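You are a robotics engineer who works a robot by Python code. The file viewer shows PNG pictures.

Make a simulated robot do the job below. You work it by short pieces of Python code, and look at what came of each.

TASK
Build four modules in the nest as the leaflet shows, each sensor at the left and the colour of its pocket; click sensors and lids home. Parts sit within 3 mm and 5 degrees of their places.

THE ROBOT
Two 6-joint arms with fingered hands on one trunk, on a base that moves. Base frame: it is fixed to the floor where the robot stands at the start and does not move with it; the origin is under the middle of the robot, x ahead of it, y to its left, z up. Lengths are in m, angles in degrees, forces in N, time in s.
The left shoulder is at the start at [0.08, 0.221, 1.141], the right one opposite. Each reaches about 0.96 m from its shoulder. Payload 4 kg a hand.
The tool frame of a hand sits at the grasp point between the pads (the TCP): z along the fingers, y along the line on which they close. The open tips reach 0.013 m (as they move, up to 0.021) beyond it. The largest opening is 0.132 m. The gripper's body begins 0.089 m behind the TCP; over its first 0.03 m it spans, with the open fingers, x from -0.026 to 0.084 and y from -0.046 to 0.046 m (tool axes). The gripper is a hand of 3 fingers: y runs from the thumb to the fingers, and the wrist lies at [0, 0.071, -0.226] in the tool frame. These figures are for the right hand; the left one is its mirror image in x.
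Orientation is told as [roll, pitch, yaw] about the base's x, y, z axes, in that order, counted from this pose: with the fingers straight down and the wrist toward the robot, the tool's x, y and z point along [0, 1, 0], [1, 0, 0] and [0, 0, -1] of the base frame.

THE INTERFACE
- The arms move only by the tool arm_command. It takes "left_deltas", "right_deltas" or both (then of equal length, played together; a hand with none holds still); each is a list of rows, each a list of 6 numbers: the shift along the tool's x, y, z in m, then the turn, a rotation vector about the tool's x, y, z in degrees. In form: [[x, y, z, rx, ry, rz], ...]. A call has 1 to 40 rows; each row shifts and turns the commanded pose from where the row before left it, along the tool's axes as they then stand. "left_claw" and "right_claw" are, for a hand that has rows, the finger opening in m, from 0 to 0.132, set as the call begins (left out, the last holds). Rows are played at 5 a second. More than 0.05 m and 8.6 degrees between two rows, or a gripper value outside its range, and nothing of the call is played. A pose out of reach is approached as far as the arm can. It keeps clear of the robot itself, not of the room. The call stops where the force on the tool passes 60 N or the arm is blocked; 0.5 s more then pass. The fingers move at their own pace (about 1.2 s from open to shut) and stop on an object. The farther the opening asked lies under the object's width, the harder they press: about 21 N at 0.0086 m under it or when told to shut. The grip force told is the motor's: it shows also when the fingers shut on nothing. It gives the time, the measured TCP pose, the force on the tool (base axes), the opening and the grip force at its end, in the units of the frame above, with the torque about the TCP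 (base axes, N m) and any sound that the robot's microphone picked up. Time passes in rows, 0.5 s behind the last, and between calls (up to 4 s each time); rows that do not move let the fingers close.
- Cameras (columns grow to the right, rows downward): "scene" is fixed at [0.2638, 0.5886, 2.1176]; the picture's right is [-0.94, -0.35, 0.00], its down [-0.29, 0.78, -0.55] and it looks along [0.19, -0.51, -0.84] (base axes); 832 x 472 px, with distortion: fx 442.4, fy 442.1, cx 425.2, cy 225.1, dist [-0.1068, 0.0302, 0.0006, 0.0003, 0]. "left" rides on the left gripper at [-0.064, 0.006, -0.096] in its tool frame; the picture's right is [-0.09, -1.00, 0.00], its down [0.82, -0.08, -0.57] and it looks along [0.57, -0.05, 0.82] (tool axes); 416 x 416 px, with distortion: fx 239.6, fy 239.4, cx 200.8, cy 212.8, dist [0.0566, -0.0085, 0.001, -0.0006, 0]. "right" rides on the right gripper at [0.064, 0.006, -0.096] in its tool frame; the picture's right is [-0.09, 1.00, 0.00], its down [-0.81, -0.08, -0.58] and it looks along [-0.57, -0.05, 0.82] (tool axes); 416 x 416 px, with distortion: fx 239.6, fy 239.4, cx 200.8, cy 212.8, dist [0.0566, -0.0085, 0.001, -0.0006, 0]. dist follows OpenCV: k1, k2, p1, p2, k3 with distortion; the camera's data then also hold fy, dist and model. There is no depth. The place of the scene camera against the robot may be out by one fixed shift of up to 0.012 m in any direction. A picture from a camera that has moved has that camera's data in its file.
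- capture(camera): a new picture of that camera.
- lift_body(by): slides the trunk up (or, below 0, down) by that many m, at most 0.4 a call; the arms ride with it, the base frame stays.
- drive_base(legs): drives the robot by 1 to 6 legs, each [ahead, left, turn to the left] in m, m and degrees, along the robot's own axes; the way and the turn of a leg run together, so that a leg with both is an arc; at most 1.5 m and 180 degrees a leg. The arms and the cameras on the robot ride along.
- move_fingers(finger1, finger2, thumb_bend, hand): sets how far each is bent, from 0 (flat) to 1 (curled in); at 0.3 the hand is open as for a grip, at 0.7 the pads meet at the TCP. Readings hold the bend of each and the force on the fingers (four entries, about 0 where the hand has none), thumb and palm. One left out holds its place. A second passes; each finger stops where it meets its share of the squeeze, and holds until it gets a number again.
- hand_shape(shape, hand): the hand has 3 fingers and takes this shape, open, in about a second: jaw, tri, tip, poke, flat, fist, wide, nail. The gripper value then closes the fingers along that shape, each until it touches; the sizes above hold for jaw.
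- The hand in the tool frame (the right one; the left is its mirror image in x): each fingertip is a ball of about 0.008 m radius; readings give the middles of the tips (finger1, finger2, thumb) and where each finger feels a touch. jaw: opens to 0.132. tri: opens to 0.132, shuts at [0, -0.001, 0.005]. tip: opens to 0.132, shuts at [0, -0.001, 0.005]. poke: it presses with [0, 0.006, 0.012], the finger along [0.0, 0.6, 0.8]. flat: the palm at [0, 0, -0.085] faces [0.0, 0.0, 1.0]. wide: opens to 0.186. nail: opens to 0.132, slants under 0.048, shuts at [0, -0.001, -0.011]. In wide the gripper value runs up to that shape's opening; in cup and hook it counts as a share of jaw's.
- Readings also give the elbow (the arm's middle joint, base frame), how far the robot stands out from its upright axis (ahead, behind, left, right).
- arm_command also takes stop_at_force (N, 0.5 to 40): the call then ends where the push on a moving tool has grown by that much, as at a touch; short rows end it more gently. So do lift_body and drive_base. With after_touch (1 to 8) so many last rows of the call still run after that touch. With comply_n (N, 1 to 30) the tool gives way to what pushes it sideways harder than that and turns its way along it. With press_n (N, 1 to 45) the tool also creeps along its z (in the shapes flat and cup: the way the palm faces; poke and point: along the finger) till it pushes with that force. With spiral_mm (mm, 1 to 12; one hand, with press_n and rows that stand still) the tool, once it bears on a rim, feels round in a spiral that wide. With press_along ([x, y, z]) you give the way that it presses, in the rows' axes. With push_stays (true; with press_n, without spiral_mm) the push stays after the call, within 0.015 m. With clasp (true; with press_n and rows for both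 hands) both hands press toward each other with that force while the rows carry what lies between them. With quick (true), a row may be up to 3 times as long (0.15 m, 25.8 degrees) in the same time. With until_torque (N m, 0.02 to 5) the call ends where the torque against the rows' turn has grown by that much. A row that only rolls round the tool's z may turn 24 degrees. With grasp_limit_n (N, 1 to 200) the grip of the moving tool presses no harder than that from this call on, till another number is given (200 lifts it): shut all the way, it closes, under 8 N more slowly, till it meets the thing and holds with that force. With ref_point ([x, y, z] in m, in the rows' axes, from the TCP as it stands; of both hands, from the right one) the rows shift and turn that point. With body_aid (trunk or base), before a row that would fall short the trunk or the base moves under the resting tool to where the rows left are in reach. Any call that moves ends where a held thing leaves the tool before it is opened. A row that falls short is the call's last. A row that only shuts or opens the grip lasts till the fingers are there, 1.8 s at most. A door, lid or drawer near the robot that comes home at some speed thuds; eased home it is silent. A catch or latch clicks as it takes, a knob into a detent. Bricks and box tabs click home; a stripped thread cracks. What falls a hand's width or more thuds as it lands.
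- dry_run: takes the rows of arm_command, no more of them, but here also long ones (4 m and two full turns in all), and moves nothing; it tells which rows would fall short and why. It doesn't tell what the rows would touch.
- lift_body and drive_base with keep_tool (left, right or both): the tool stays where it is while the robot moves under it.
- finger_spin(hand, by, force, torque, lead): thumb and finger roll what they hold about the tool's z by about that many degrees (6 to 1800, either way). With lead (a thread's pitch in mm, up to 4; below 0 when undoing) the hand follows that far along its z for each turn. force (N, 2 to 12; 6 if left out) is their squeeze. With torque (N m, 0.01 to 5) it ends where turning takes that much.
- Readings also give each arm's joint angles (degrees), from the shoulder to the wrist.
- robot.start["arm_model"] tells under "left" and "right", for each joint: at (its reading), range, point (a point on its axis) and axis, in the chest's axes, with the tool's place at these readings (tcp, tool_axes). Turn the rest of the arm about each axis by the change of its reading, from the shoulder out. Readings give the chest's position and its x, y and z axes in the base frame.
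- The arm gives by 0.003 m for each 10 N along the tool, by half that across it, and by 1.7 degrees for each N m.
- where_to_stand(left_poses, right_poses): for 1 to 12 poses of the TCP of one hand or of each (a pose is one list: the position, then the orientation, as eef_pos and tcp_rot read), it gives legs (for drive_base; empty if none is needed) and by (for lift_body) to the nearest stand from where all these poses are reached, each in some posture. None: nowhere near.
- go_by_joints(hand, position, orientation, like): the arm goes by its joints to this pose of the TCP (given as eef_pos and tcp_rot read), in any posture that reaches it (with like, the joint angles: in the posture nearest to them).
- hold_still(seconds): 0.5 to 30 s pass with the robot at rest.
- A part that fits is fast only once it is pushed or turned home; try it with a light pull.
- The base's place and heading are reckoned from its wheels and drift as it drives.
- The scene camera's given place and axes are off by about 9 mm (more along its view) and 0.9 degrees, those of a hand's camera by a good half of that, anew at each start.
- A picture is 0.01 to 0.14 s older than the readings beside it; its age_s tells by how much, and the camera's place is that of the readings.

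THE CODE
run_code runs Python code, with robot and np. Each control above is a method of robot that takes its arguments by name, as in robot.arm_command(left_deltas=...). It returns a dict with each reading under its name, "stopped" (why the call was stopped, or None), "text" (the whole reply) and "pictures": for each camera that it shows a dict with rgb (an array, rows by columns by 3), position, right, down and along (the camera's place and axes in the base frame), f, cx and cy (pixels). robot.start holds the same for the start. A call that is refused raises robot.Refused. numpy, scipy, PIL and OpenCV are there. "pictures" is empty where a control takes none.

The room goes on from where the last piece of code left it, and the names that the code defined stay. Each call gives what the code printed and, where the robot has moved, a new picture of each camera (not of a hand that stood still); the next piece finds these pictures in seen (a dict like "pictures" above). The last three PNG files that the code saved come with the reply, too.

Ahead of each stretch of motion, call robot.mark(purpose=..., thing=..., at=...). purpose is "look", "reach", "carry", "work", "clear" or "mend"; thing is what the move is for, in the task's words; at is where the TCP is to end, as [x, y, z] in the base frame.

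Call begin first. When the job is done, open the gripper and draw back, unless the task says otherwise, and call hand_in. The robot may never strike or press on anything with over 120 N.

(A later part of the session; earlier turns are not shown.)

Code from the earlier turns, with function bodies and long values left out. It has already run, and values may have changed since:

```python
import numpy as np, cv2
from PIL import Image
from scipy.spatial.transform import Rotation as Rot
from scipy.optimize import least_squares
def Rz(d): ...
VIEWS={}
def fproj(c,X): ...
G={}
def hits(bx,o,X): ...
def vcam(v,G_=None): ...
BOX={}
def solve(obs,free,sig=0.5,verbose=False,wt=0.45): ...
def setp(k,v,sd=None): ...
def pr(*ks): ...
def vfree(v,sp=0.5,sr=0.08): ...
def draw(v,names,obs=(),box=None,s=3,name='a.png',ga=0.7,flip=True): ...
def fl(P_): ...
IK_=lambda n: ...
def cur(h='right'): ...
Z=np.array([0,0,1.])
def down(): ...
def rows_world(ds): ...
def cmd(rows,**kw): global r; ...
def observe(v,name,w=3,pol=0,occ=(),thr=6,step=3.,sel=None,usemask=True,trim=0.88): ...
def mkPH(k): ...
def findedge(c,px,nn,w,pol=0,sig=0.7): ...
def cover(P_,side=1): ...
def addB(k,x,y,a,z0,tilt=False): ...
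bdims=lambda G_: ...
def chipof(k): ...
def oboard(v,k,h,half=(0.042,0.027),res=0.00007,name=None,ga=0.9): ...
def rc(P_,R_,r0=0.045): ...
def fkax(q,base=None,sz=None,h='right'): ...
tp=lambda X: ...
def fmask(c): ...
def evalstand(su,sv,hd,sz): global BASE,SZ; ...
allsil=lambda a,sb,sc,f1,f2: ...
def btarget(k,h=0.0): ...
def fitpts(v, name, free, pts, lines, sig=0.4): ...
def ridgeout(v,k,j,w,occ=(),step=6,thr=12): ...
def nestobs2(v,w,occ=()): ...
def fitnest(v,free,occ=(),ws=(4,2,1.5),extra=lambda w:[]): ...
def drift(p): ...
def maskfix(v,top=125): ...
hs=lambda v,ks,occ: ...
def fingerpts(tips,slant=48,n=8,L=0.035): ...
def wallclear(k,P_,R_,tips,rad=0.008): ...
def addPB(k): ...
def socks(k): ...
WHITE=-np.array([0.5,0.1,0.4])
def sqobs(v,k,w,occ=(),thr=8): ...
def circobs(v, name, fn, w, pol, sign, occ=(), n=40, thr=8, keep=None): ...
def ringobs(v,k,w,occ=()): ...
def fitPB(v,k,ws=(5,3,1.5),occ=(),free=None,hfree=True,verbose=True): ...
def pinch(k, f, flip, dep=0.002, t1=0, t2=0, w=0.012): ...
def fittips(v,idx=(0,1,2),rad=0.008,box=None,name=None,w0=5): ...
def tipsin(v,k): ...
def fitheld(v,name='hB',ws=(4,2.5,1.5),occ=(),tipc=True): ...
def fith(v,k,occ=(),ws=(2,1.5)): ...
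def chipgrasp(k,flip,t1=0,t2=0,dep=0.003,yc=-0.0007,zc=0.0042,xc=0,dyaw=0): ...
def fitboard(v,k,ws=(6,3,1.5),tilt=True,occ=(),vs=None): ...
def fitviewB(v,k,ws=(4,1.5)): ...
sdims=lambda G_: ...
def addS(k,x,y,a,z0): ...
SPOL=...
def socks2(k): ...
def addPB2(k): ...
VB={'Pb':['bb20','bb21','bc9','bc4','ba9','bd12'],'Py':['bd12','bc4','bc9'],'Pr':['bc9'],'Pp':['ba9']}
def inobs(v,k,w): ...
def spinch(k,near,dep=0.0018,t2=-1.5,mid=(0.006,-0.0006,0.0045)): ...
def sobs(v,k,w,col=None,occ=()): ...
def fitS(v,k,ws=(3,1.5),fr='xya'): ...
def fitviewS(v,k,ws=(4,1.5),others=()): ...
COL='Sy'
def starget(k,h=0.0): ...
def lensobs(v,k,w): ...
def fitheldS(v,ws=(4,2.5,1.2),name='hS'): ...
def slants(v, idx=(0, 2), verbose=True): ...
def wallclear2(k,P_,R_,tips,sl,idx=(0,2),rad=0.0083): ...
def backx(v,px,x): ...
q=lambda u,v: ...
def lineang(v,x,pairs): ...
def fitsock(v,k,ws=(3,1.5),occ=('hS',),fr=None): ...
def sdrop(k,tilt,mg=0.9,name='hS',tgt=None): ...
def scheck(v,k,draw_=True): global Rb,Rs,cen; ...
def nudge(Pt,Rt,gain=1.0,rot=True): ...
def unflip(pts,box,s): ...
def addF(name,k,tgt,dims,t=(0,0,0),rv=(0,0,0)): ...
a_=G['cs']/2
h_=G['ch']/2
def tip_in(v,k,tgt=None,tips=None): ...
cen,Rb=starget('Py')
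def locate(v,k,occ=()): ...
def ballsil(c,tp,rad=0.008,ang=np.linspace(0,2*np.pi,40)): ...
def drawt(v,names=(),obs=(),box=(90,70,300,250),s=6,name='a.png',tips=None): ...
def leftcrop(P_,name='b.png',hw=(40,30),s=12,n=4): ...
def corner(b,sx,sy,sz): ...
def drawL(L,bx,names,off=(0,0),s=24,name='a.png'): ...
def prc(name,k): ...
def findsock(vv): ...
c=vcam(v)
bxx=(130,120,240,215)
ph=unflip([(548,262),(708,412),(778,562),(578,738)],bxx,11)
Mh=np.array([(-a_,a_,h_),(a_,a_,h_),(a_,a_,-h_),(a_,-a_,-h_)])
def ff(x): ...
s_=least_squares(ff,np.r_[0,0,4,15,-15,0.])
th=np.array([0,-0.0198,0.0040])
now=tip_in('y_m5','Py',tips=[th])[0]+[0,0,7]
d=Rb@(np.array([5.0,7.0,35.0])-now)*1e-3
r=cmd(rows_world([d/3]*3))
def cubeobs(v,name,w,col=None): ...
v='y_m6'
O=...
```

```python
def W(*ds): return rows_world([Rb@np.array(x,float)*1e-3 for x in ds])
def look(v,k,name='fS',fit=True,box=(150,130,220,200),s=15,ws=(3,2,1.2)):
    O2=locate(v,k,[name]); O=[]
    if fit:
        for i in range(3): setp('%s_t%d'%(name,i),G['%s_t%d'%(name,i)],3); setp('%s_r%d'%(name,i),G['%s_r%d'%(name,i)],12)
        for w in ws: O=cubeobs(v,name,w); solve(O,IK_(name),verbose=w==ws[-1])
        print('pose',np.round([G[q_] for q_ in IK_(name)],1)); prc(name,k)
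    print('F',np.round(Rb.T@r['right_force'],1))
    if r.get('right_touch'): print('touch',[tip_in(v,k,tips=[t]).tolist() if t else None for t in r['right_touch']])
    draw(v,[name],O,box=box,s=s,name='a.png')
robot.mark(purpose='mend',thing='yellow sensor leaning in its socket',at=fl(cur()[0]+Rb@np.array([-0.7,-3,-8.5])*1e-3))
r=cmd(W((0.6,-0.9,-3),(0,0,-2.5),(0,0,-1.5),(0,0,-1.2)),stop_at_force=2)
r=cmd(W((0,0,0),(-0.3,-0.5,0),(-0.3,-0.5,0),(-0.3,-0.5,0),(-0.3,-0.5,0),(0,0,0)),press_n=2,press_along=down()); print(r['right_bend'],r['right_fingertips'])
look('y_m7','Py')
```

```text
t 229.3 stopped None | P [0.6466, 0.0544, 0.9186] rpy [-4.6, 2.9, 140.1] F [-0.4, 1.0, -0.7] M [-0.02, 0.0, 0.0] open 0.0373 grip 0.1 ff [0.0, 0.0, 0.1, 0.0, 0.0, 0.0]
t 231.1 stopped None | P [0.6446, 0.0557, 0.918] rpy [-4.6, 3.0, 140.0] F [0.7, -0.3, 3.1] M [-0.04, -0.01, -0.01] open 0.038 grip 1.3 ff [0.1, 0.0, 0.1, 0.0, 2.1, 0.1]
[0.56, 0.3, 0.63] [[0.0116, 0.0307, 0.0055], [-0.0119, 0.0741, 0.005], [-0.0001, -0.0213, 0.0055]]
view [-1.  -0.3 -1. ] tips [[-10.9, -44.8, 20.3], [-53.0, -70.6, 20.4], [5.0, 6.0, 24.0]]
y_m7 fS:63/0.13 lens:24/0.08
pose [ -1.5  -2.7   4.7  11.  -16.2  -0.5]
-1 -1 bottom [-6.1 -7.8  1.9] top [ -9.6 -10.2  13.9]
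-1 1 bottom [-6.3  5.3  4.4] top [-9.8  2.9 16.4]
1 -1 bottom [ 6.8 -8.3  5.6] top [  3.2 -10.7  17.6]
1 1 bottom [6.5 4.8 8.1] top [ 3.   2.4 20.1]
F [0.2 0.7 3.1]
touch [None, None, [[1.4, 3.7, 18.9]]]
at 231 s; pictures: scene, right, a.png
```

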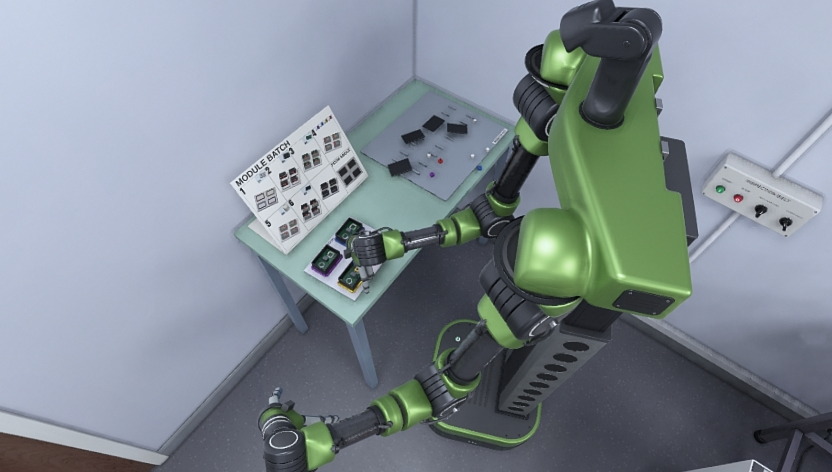

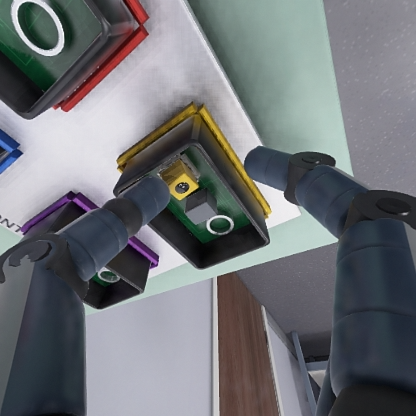

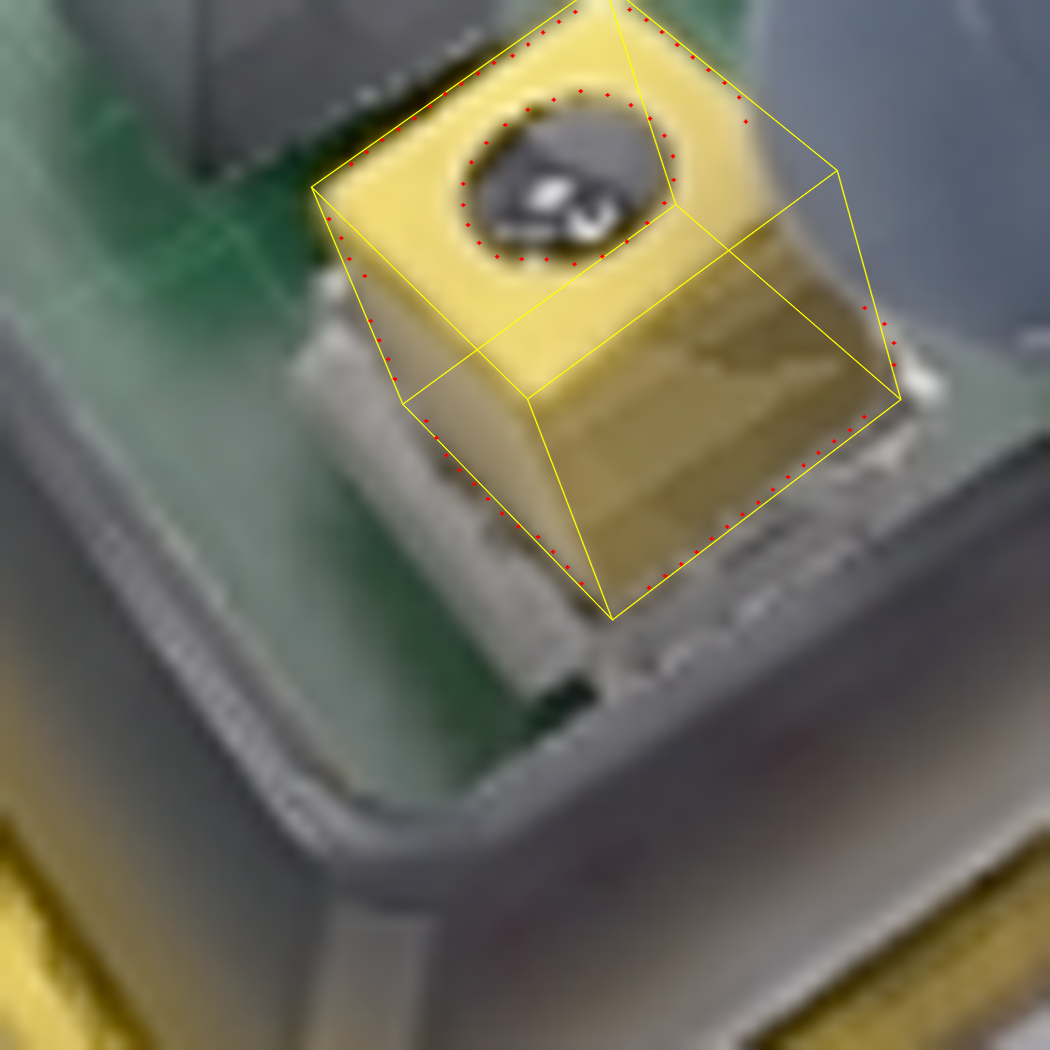

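```python
robot.mark(purpose='work',thing='yellow sensor (click home)',at=fl(cur()[0]+Rb@np.array([-5.5,-7,-2])*1e-3))
r=cmd(W((0.8,0.8,1.2),(0.3,0.4,3.3),(-3,-4,0.8),(-3,-4,0)))
addF('fS','Py',starget,sdims,(-0.3,-0.3,0.5),(0,0,0))
look('y_m8','Py',ws=(5,3,1.5)); draw('y_m8',[],box=(130,110,250,220),s=9,name='b.png');
```

```text
t 232.5 stopped None | P [0.6385, 0.0616, 0.9214] rpy [-4.6, 3.0, 140.0] F [0.5, -0.3, 1.1] M [0.03, 0.01, -0.01] open 0.0398 grip 0.1 ff [0.1, 0.0, 0.0, 0.0, 0.0, 0.1]
view [ 0.  -0.4 -1.2] tips [[-15.3, -51.2, 23.7], [-57.3, -77.1, 23.9], [2.5, 1.0, 28.0]]
y_m8 fS:49/0.08 lens:14/0.07
pose [-0.6 -0.8  2.6  0.5 -0.7 -1.6]
-1 -1 bottom [-7.4 -7.3  2.4] top [-7.5 -7.4 15.2]
-1 1 bottom [-7.   6.1  2.6] top [-7.1  6.  15.3]
1 -1 bottom [ 6.  -7.6  2.6] top [ 5.8 -7.8 15.3]
1 1 bottom [6.4 5.7 2.7] top [ 6.2  5.6 15.5]
F [0.2 0.5 1.1]
at 233 s; pictures: scene, right, a.png, b.png
```

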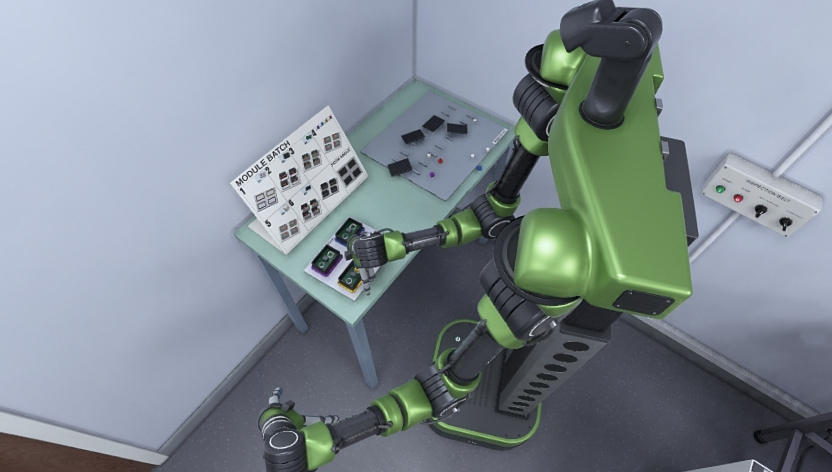

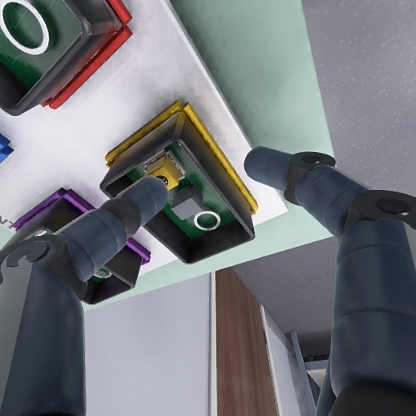

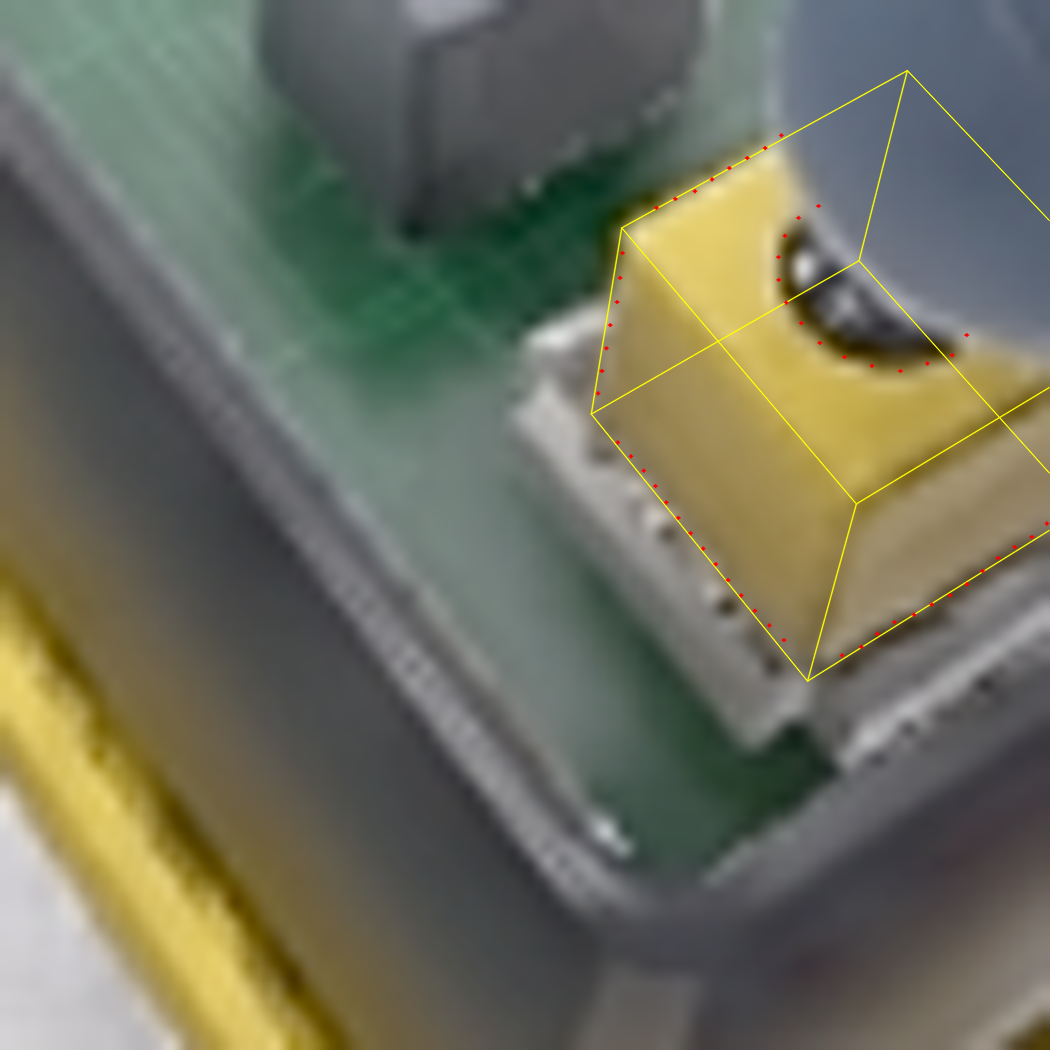

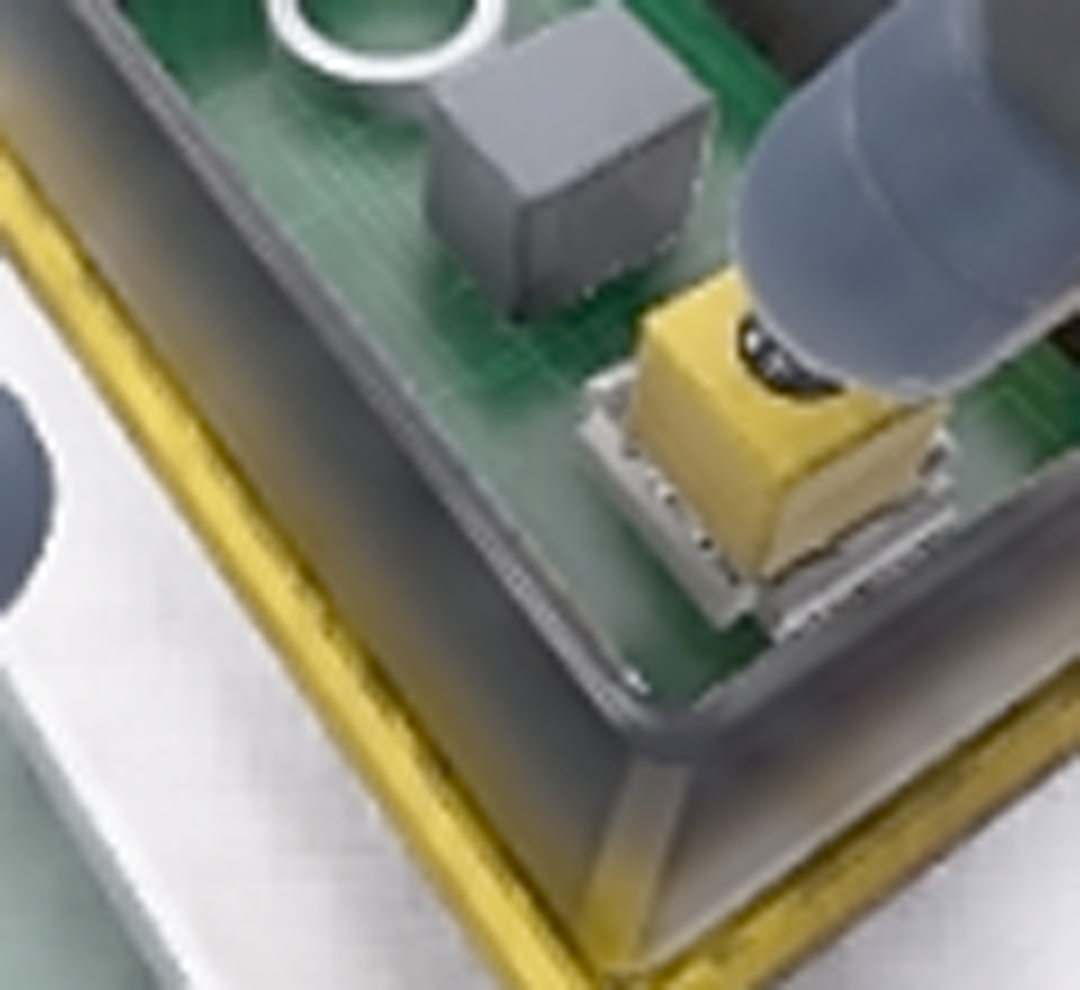

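```python
r=cmd(W((-2.6,-1.9,-1.5),(0,0,-2.5),(0,0,-2),(0,0,-2),(0,0,-2),(0,0,-2),(0,0,-2)),stop_at_force=10,grasp_limit_n=200); print(r['right_bend'],r['right_fingertips'])
look('y_m9','Py',box=(140,130,210,200))
```

```text
t 234.6 stopped stopped in row 7 (right hand): the force on the tool changed by as much as was asked; the commanded pose now lies on the row's line, as far along as the tool got | P [0.6361, 0.0655, 0.9144] rpy [-4.6, 3.7, 140.0] F [0.1, -0.6, 1.6] M [-0.03, -0.07, 0.01] open 0.0398 grip 0.6 ff [0.0, 0.0, 0.0, 0.1, 2.2, 0.0]
   > heard: snap
   > stopped in row 7 (right hand): the force on the tool changed by as much as was asked; the commanded pose now lies on the row's line, as far along as the tool got
[0.56, 0.3, 0.62] [[0.0116, 0.0307, 0.0055], [-0.0119, 0.0741, 0.005], [-0.0004, -0.0225, 0.0044]]
view [ 0.1 -0.3 -0.1] tips [[-18.4, -52.9, 17.5], [-60.5, -78.7, 17.2], [-2.1, -1.2, 23.0]]
y_m9 fS:46/0.15 lens:9/0.37
pose [-0.9 -1.9  2.9  1.6 -0.5 -0.5]
-1 -1 bottom [-7.5 -8.3  2.7] top [-7.7 -8.7 15.4]
-1 1 bottom [-7.4  5.   3.1] top [-7.5  4.6 15.8]
1 -1 bottom [ 5.8 -8.5  2.8] top [ 5.7 -8.8 15.5]
1 1 bottom [5.9 4.9 3.2] top [ 5.8  4.5 15.9]
F [0.6 0.2 1.6]
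touch [None, None, [[3.3, -0.5, 12.6]]]
at 235 s; pictures: scene, right, a.png
```

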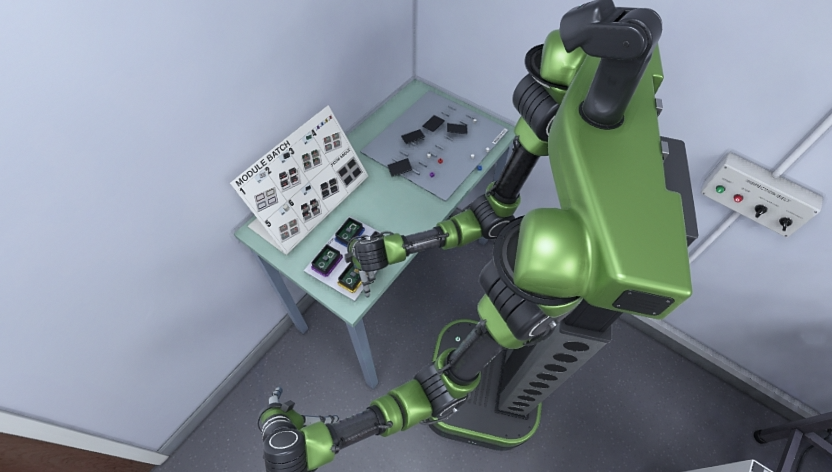

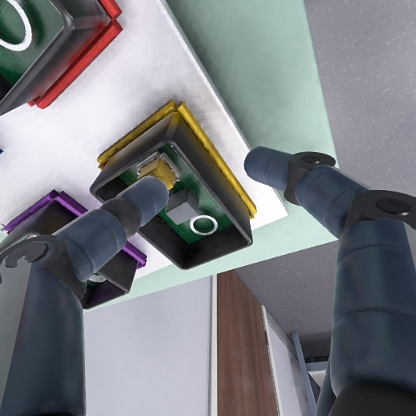

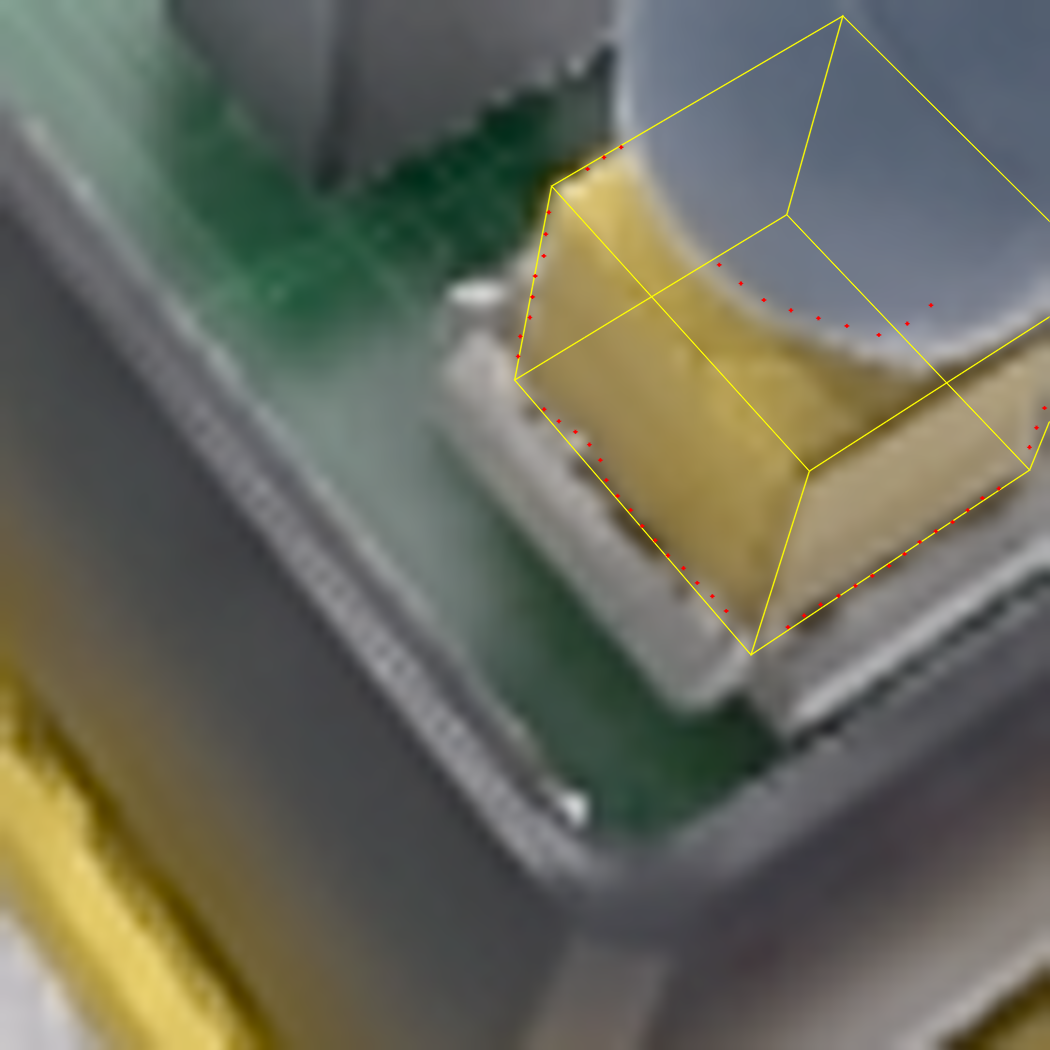

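```python
print(r['right_touch'],r['right_fingertips'])
robot.mark(purpose='clear',thing='yellow sensor',at=fl(cur()[0]+Z*0.03))
r=cmd(W((0,0,8),(0,3,12),(0,5,10)))
v='y_d'; O2=locate(v,'Py',['fS'])
addF('fS','Py',starget,sdims,(-1,0,0),(0,0,0)); setp('fS_t2',0,0.05); setp('fS_r0',0,0.2); setp('fS_r1',0,0.2)
def topobs(v,name,w,col=None):
    return [observe(v,name,w,SPOL[col or COL],sel=lambda a,sb,sc,f1,f2:(f1!=f2) and ((a==0 and sc>0) or (a==1 and sb>0)),trim=.8,thr=4,step=1.5),lensobs(v,name,w)]
for w in (3,1.5): O=topobs(v,'fS',w); solve(O,IK_('fS'),verbose=True)
pr(*IK_('fS'))
c=vcam(v); x,y=fproj(c,np.array([starget('Py')[0]]))[0].astype(int)
draw(v,['fS']+['BPys%d'%j for j in range(4)],O+O2,box=(x-30,y-30,x+30,y+30),s=18,name='a.png');
```

```text
[None, None, [0.0047, -0.0251, 0.0146]] [[0.0116, 0.0307, 0.0055], [-0.0119, 0.0741, 0.005], [-0.0004, -0.0225, 0.0044]]
t 235.8 stopped None | P [0.6422, 0.0638, 0.9447] rpy [-4.5, 2.8, 139.9] F [-0.7, 0.7, 0.8] M [0.0, 0.02, 0.0] open 0.041 grip 0.0 ff [0.0, 0.1, 0.0, 0.1, 0.0, 0.0]
view [ 0.6  0.1 -1.2] tips [[-18.7, -46.1, 47.2], [-60.8, -71.9, 47.4], [-1.6, 5.9, 52.5]]
y_d fS:25/0.12 lens:24/0.10
y_d fS:25/0.08 lens:24/0.05
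fS_t0=-1.6070(0.1516)  fS_t1=-0.2852(0.1523)  fS_t2=0.0005(0.0500)  fS_r0=0.0033(0.1998)  fS_r1=0.0049(0.1998)  fS_r2=-1.2961(2.7362)
at 236 s; pictures: scene, right, a.png
```

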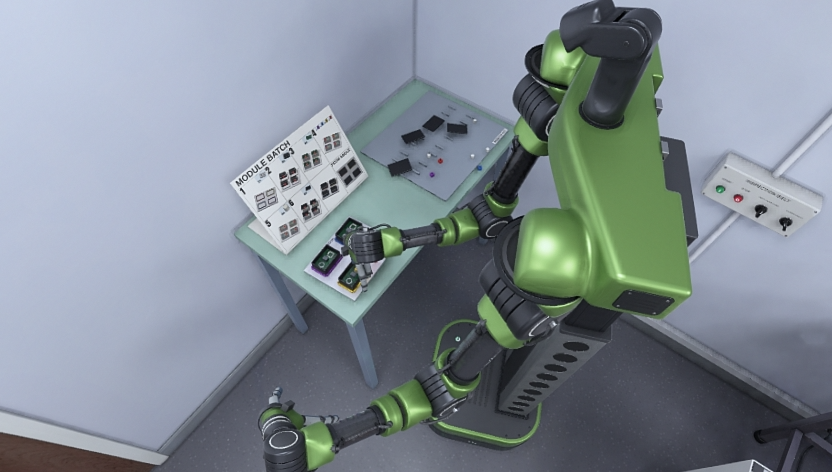

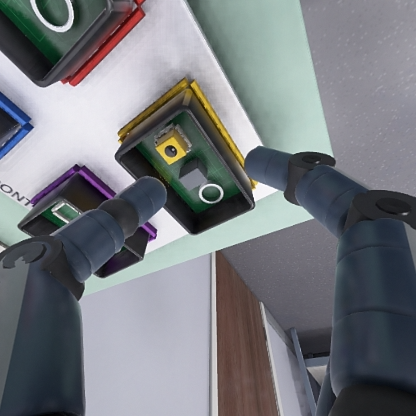

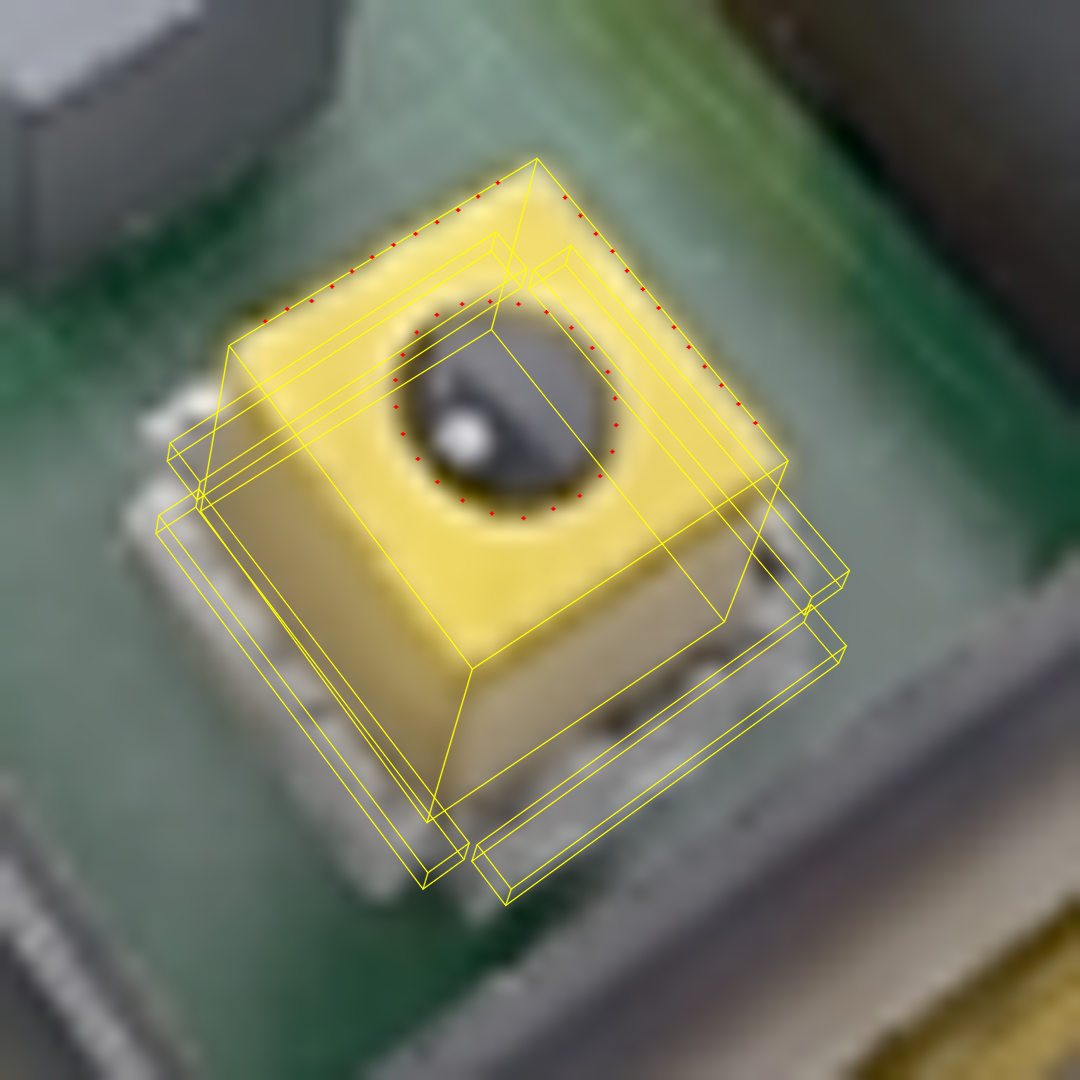

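```python
print({k:round(float(G[k]),5) for k in G if k[0] in 'sr' and '_' not in k or k=='ledge' or k.startswith('ri')})
print([k for k in BOX]); print(VB)
draw(v,['BPy','BPyc','HPy'],O2,box=(100,90,270,250),s=7,name='a.png');
```

```text
{'rw': 0.0041, 'rh': 0.00625, 'rch': 0.00052, 'sx': 0.02215, 'si': 0.00753, 'sw': 0.00242, 'sh': 0.00296, 'sl': 0.0075, 'ledge': 0.8933}
['H1', 'H2', 'H3', 'H4', 'nest', 'Pp0', 'Pp1', 'Pp2', 'Pp3', 'Pb0', 'Pb1', 'Pb2', 'Pb3', 'Py0', 'Py1', 'Py2', 'Py3', 'Pr0', 'Pr1', 'Pr2', 'Pr3', 'h3', 'HPp', 'HPb', 'HPy', 'HPr', 'H2n', 'h2', 'H1n', 'h1', 'H4n', 'h4', 'BB', 'BBc', 'BA', 'BAc', 'BC', 'BCc', 'BD', 'BDc', 'hB', 'hBc', 'BPb', 'BPbc', 'BB0', 'BB0c', 'BB0s0', 'BB0s1', 'BB0s2', 'BB0s3', 'BPbs0', 'BPbs1', 'BPbs2', 'BPbs3', 'BDs0', 'BDs1', 'BDs2', 'BDs3', 'BCs0', 'BCs1', 'BCs2', 'BCs3', 'BAs0', 'BAs1', 'BAs2', 'BAs3', 'hBs0', 'hBs1', 'hBs2', 'hBs3', 'BPy', 'BPyc', 'BPys0', 'BPys1', 'BPys2', 'BPys3', 'BPr', 'BPrc', 'BPrs0', 'BPrs1', 'BPrs2', 'BPrs3', 'Sy', 'Sp', 'Sr', 'Sb', 'BPp', 'BPpc', 'BPps0', 'BPps1', 'BPps2', 'BPps3', 'wall0', 'wall1', 'wall2', 'wall3', 'hS', 'fS']
{'Pb': ['bb20', 'bb21', 'bc9', 'bc4', 'ba9', 'bd12'], 'Py': ['bd12', 'bc4', 'bc9'], 'Pr': ['bc9'], 'Pp': ['ba9']}
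at 236 s; pictures: a.png
```

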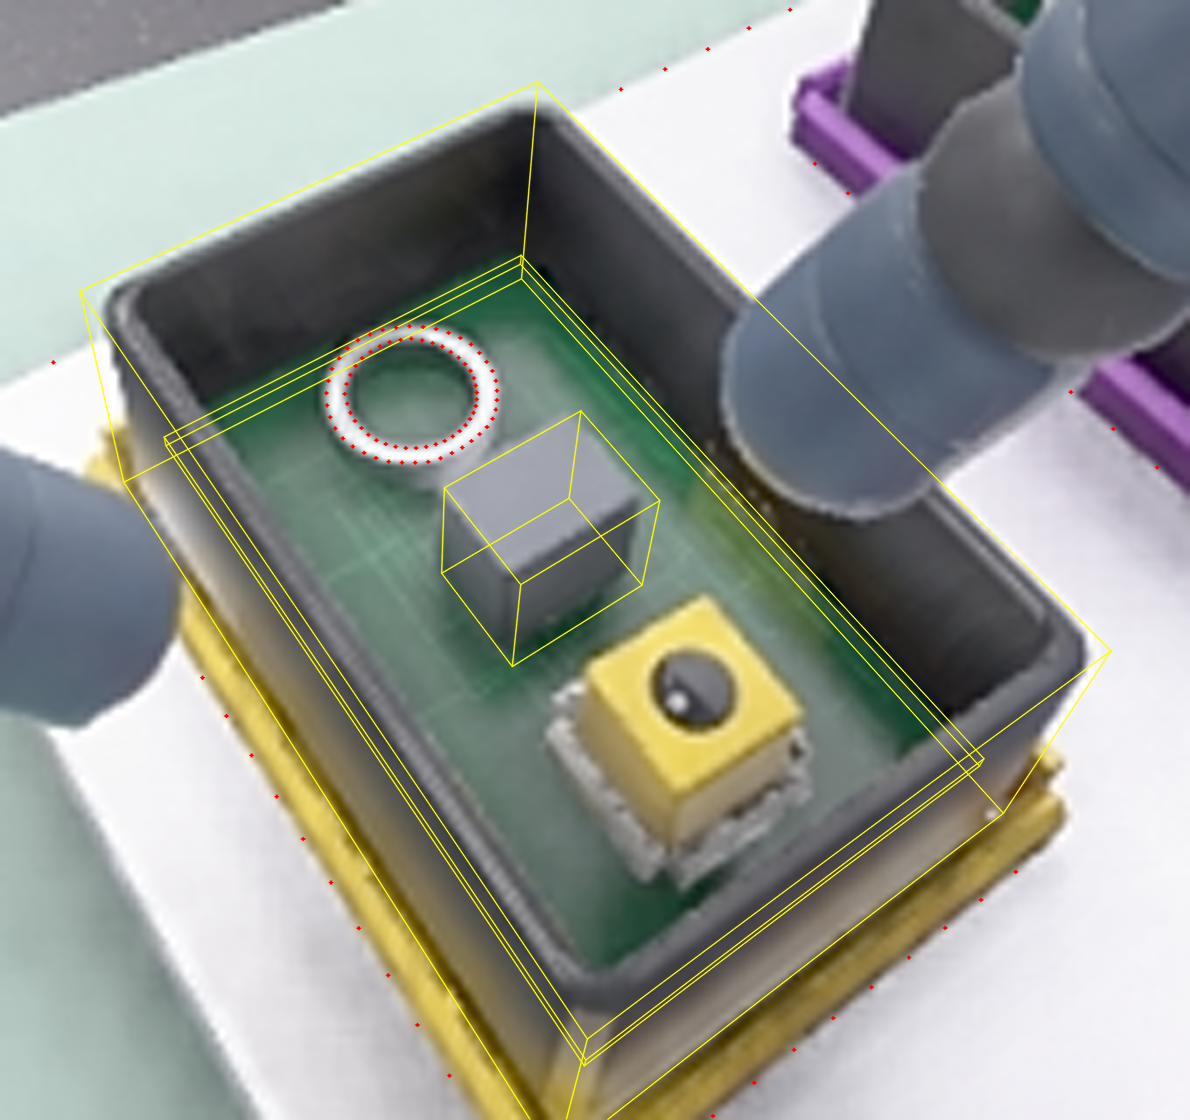

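```python
print({k:round(float(G[k]),5) for k in ['tx','tc','ti','tw','th','ox','oh','oo','oi']})
def house(G_,j):
    ti,tw,h1,h2,sl=G_['ui'],G_['uw'],G_['uh1'],G_['uh2'],G_['ul']
    sec=[(ti,0),(ti,h1),(ti+tw*G_['ur'],h2),(ti+tw,G_['uh3']),(ti+tw,0)]
    return np.array([(s*sl,y,z) for s in(-1,1) for y,z in sec])@Rz(90*j).T
for k_,x_,s_ in [('ui',0.0073,0.001),('uw',0.0024,0.001),('uh1',0.0035,0.0015),('uh2',0.005,0.0015),('uh3',0.0035,0.0015),('ul',0.0073,0.001),('ur',0.5,0.25),('ux',0.022,0.002)]: setp(k_,x_,s_)
from scipy.spatial import ConvexHull
def sdfpoly(P,px):
    H=ConvexHull(P); return (px@H.equations[:,:2].T+H.equations[:,2]).max(1)
def socksil(G_,c,bn,px):
    b=BOX[bn](G_,c); o=b[0]+b[1]@np.array([G_['ux'],0,G_['bT']/2])
    d=np.stack([sdfpoly(fproj(c,o+house(G_,j)@b[1].T),px) for j in range(4)]); cov=1/(1+np.exp(np.clip(d/0.42,-30,30))); return np.minimum(cov.sum(0),1)
def chroma(v):
    im=VIEWS[v]['rgb'].astype(float); return (im[...,1]-(im[...,0]+im[...,2])/2)/(im.mean(2)+25)
ims=[]
cand=[('bb21','Pb'),('bc9','Pr'),('ba9','Pp'),('bd12','Py'),('bd12','Pb'),('bc9','Py'),('sy6','Py'),('sy7','Py'),('y_d','Pp'),('y_d','Py'),('y_m6','Py'),('sy6','Pr')]
for vv,kk in cand:
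    c=vcam(vv); x,y=np.clip(fproj(c,np.array([starget(kk,-0.004)[0]]))[0].astype(int),30,385)
    a=draw(vv,[],box=(x-28,y-28,x+28,y+28),s=4,name=None); ch=np.clip(chroma(vv)[y-28:y+28,x-28:x+28]*900+40,0,255).astype(np.uint8)
    b=cv2.resize(ch,None,fx=4,fy=4,interpolation=cv2.INTER_CUBIC)[::-1,::-1]; ims.append(np.hstack([a,np.stack([b]*3,2)]))
Image.fromarray(np.vstack([np.hstack(ims[i:i+3]) for i in range(0,12,3)])).save('a.png')
```

```text
{'tx': 0.02166, 'tc': 0.00316, 'ti': 0.00769, 'tw': 0.00177, 'th': 0.00144, 'ox': -0.02314, 'oh': 0.0051, 'oo': 0.00891, 'oi': 0.00694}
at 236 s; pictures: a.png
```

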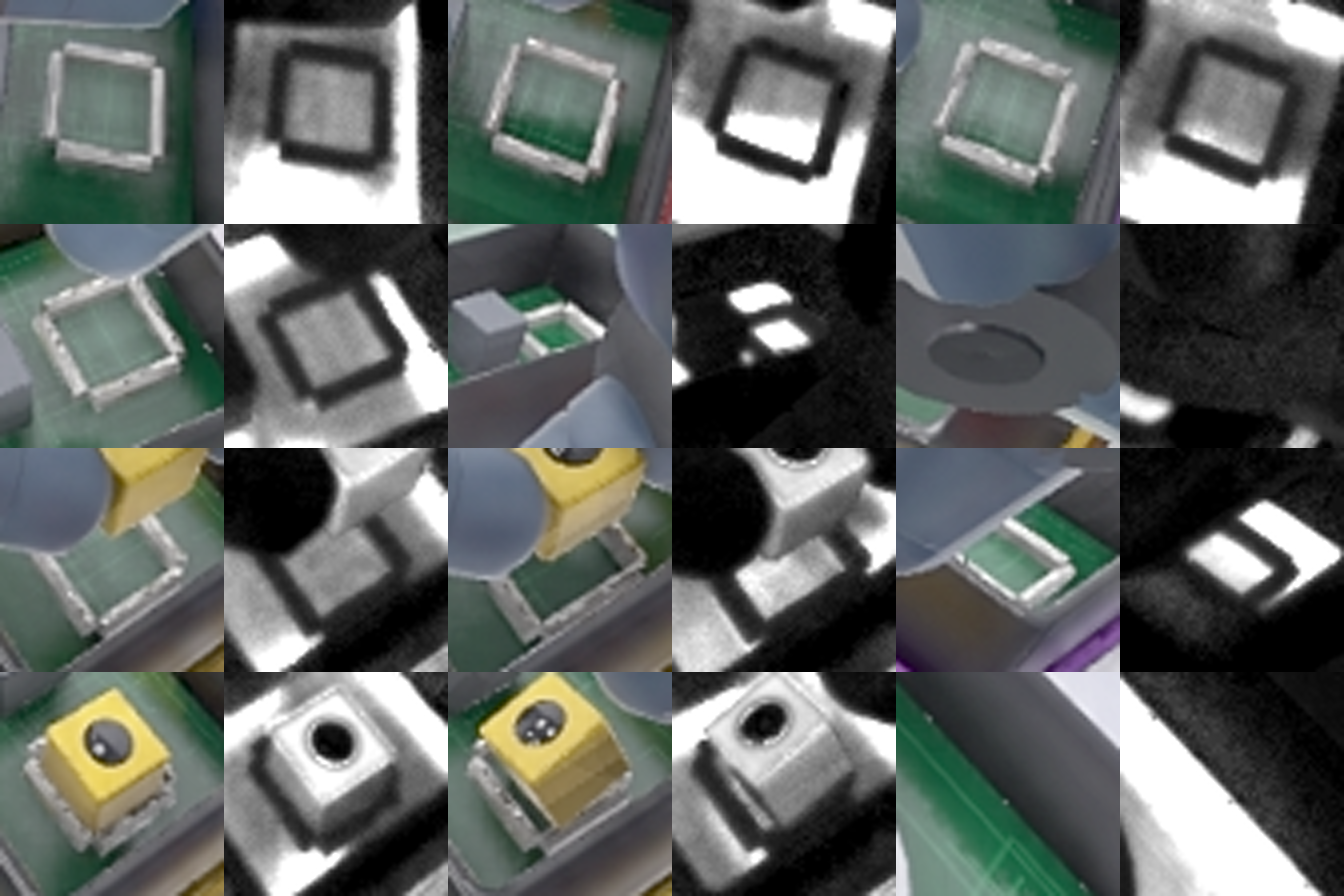

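```python
def barpts(G_,c,bn,j):
    b=BOX[bn](G_,c); return b[0]+b[1]@np.array([G_['ux'],0,G_['bT']/2])+house(G_,j)@b[1].T
def sqobs2(v,bn,w,occ=(),thr=7):
    c=vcam(v); O=[]; X4=[barpts(G,c,bn,j) for j in range(4)]; P4=[fproj(c,X) for X in X4]
    for j in range(4):
        H=ConvexHull(P4[j]); Xs=[];ns=[]
        for (i0,i1),eq in zip(H.simplices,H.equations):
            L=np.linalg.norm(P4[j][i0]-P4[j][i1])
            if L<8: continue
            for t in np.linspace(0.13,0.87,int(L/2)): Xs.append(X4[j][i0]*(1-t)+X4[j][i1]*t); ns.append(eq[:2])
        if not Xs: continue
        Xs=np.array(Xs); ns=np.array(ns); px=fproj(c,Xs); ok=(px>3).all(1)&(px<412).all(1)
        ok&=fmask(VIEWS[v])[np.clip(px[:,1].astype(int),0,415),np.clip(px[:,0].astype(int),0,415)]==0
        for i in range(4):
            if i!=j: ok&=sdfpoly(P4[i],px)>1.5
        for o in list(occ)+[bn+'c']:
            bo=BOX[o](G,c); ok&=~hits(bo,c['position'],Xs)
            if not o.startswith('wall'):
                ok&=sdfpoly(fproj(c,np.array([corner(bo,a,b,d) for a in(-1,1) for b in(-1,1) for d in(-1,1)])),px)>1.5
        if ok.sum()==0: continue
        me,st=findedge(VIEWS[v],px[ok],ns[ok],w,WHITE); kk=st>thr
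        if kk.sum()==0: continue
        O.append(dict(v=v,name='b%d'%j,me=me[kk],fn=lambda G_,c,j=j,me=me[kk]:sdfpoly(fproj(c,barpts(G_,c,bn,j)),me)))
    return O
SV_=[('bb21','Pb'),('bb20','Pb'),('bc9','Pr'),('ba9','Pp'),('bd12','Py'),('bd12','Pb'),('sy6','Py'),('sy7','Py'),('sy8','Py'),('y_re','Py')]
SV_=[x for x in SV_ if x[0] in VIEWS]
UK=['ui','uw','uh1','uh2','uh3','ur','ux']; BK=['B'+k+n for k in('Pb','Pr','Pp','Py') for n in 'uva']
Gsave=dict(G)
for w in (2,1.3,1.3):
    O=[]
    for vv,kk in SV_:
        inobs(vv,kk,w); oc=['wall%d'%j for j in range(4)]+(['hS'] if vv[:2] in('sy','y_') else [])
        O+=sqobs2(vv,'B'+kk,w,oc)+ringobs(vv,'B'+kk,w,oc)
    for vv in {x[0] for x in SV_}: O+=nestobs2(vv,w)
    solve(O,UK+BK+sum([vfree(vv)[3:] for vv in {x[0] for x in SV_}],[]))
pr(*UK); pr(*BK); print({k:round(float(Gsave[k]),2) for k in BK})
def drawsq(v,kk,O=(),names=(),hw=22,s=10,name=None):
    c=vcam(v); x,y=np.clip(fproj(c,np.array([starget(kk,-0.004)[0]]))[0].astype(int),hw+1,414-hw)
    pts=[]
    for j in range(4):
        P=fproj(c,barpts(G,c,'B'+kk,j)); H=ConvexHull(P)
        for i0,i1 in H.simplices: pts+=[P[i0]*(1-t)+P[i1]*t for t in np.linspace(0,1,8)]
    return draw(v,names,[dict(v=v,me=np.array(pts))],box=(x-hw,y-hw,x+hw,y+hw),s=s,name=name)
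ims=[drawsq(vv,kk) for vv,kk in [('bb21','Pb'),('bc9','Pr'),('ba9','Pp'),('bd12','Py'),('sy6','Py'),('y_re','Py'),('y_m6','Py'),('y_m8','Py'),('y_d','Py')]]
Image.fromarray(np.vstack([np.hstack(ims[i:i+3]) for i in range(0,9,3)])).save('a.png')
```

```text
ui=0.0081(0.0001)  uw=0.0013(0.0001)  uh1=0.0039(0.0005)  uh2=0.0046(0.0005)  uh3=0.0024(0.0009)  ur=0.4701(0.1724)  ux=0.0218(0.0001)
BPbu=1.7254(0.1325)  BPbv=2.1426(0.1163)  BPba=0.6076(0.1988)  BPru=0.5416(0.2228)  BPrv=1.7992(0.2590)  BPra=0.5295(0.5269)  BPpu=0.4731(0.2027)  BPpv=2.1667(0.2018)  BPpa=0.1605(0.4035)  BPyu=1.8549(0.0982)  BPyv=-0.8150(0.0890)  BPya=0.2674(0.1589)
{'BPbu': 1.66, 'BPbv': 1.9, 'BPba': -0.06, 'BPru': 0.83, 'BPrv': 1.53, 'BPra': 0.41, 'BPpu': 0.75, 'BPpv': 1.77, 'BPpa': -0.19, 'BPyu': 2.05, 'BPyv': -0.92, 'BPya': -0.13}
at 236 s; pictures: a.png
```

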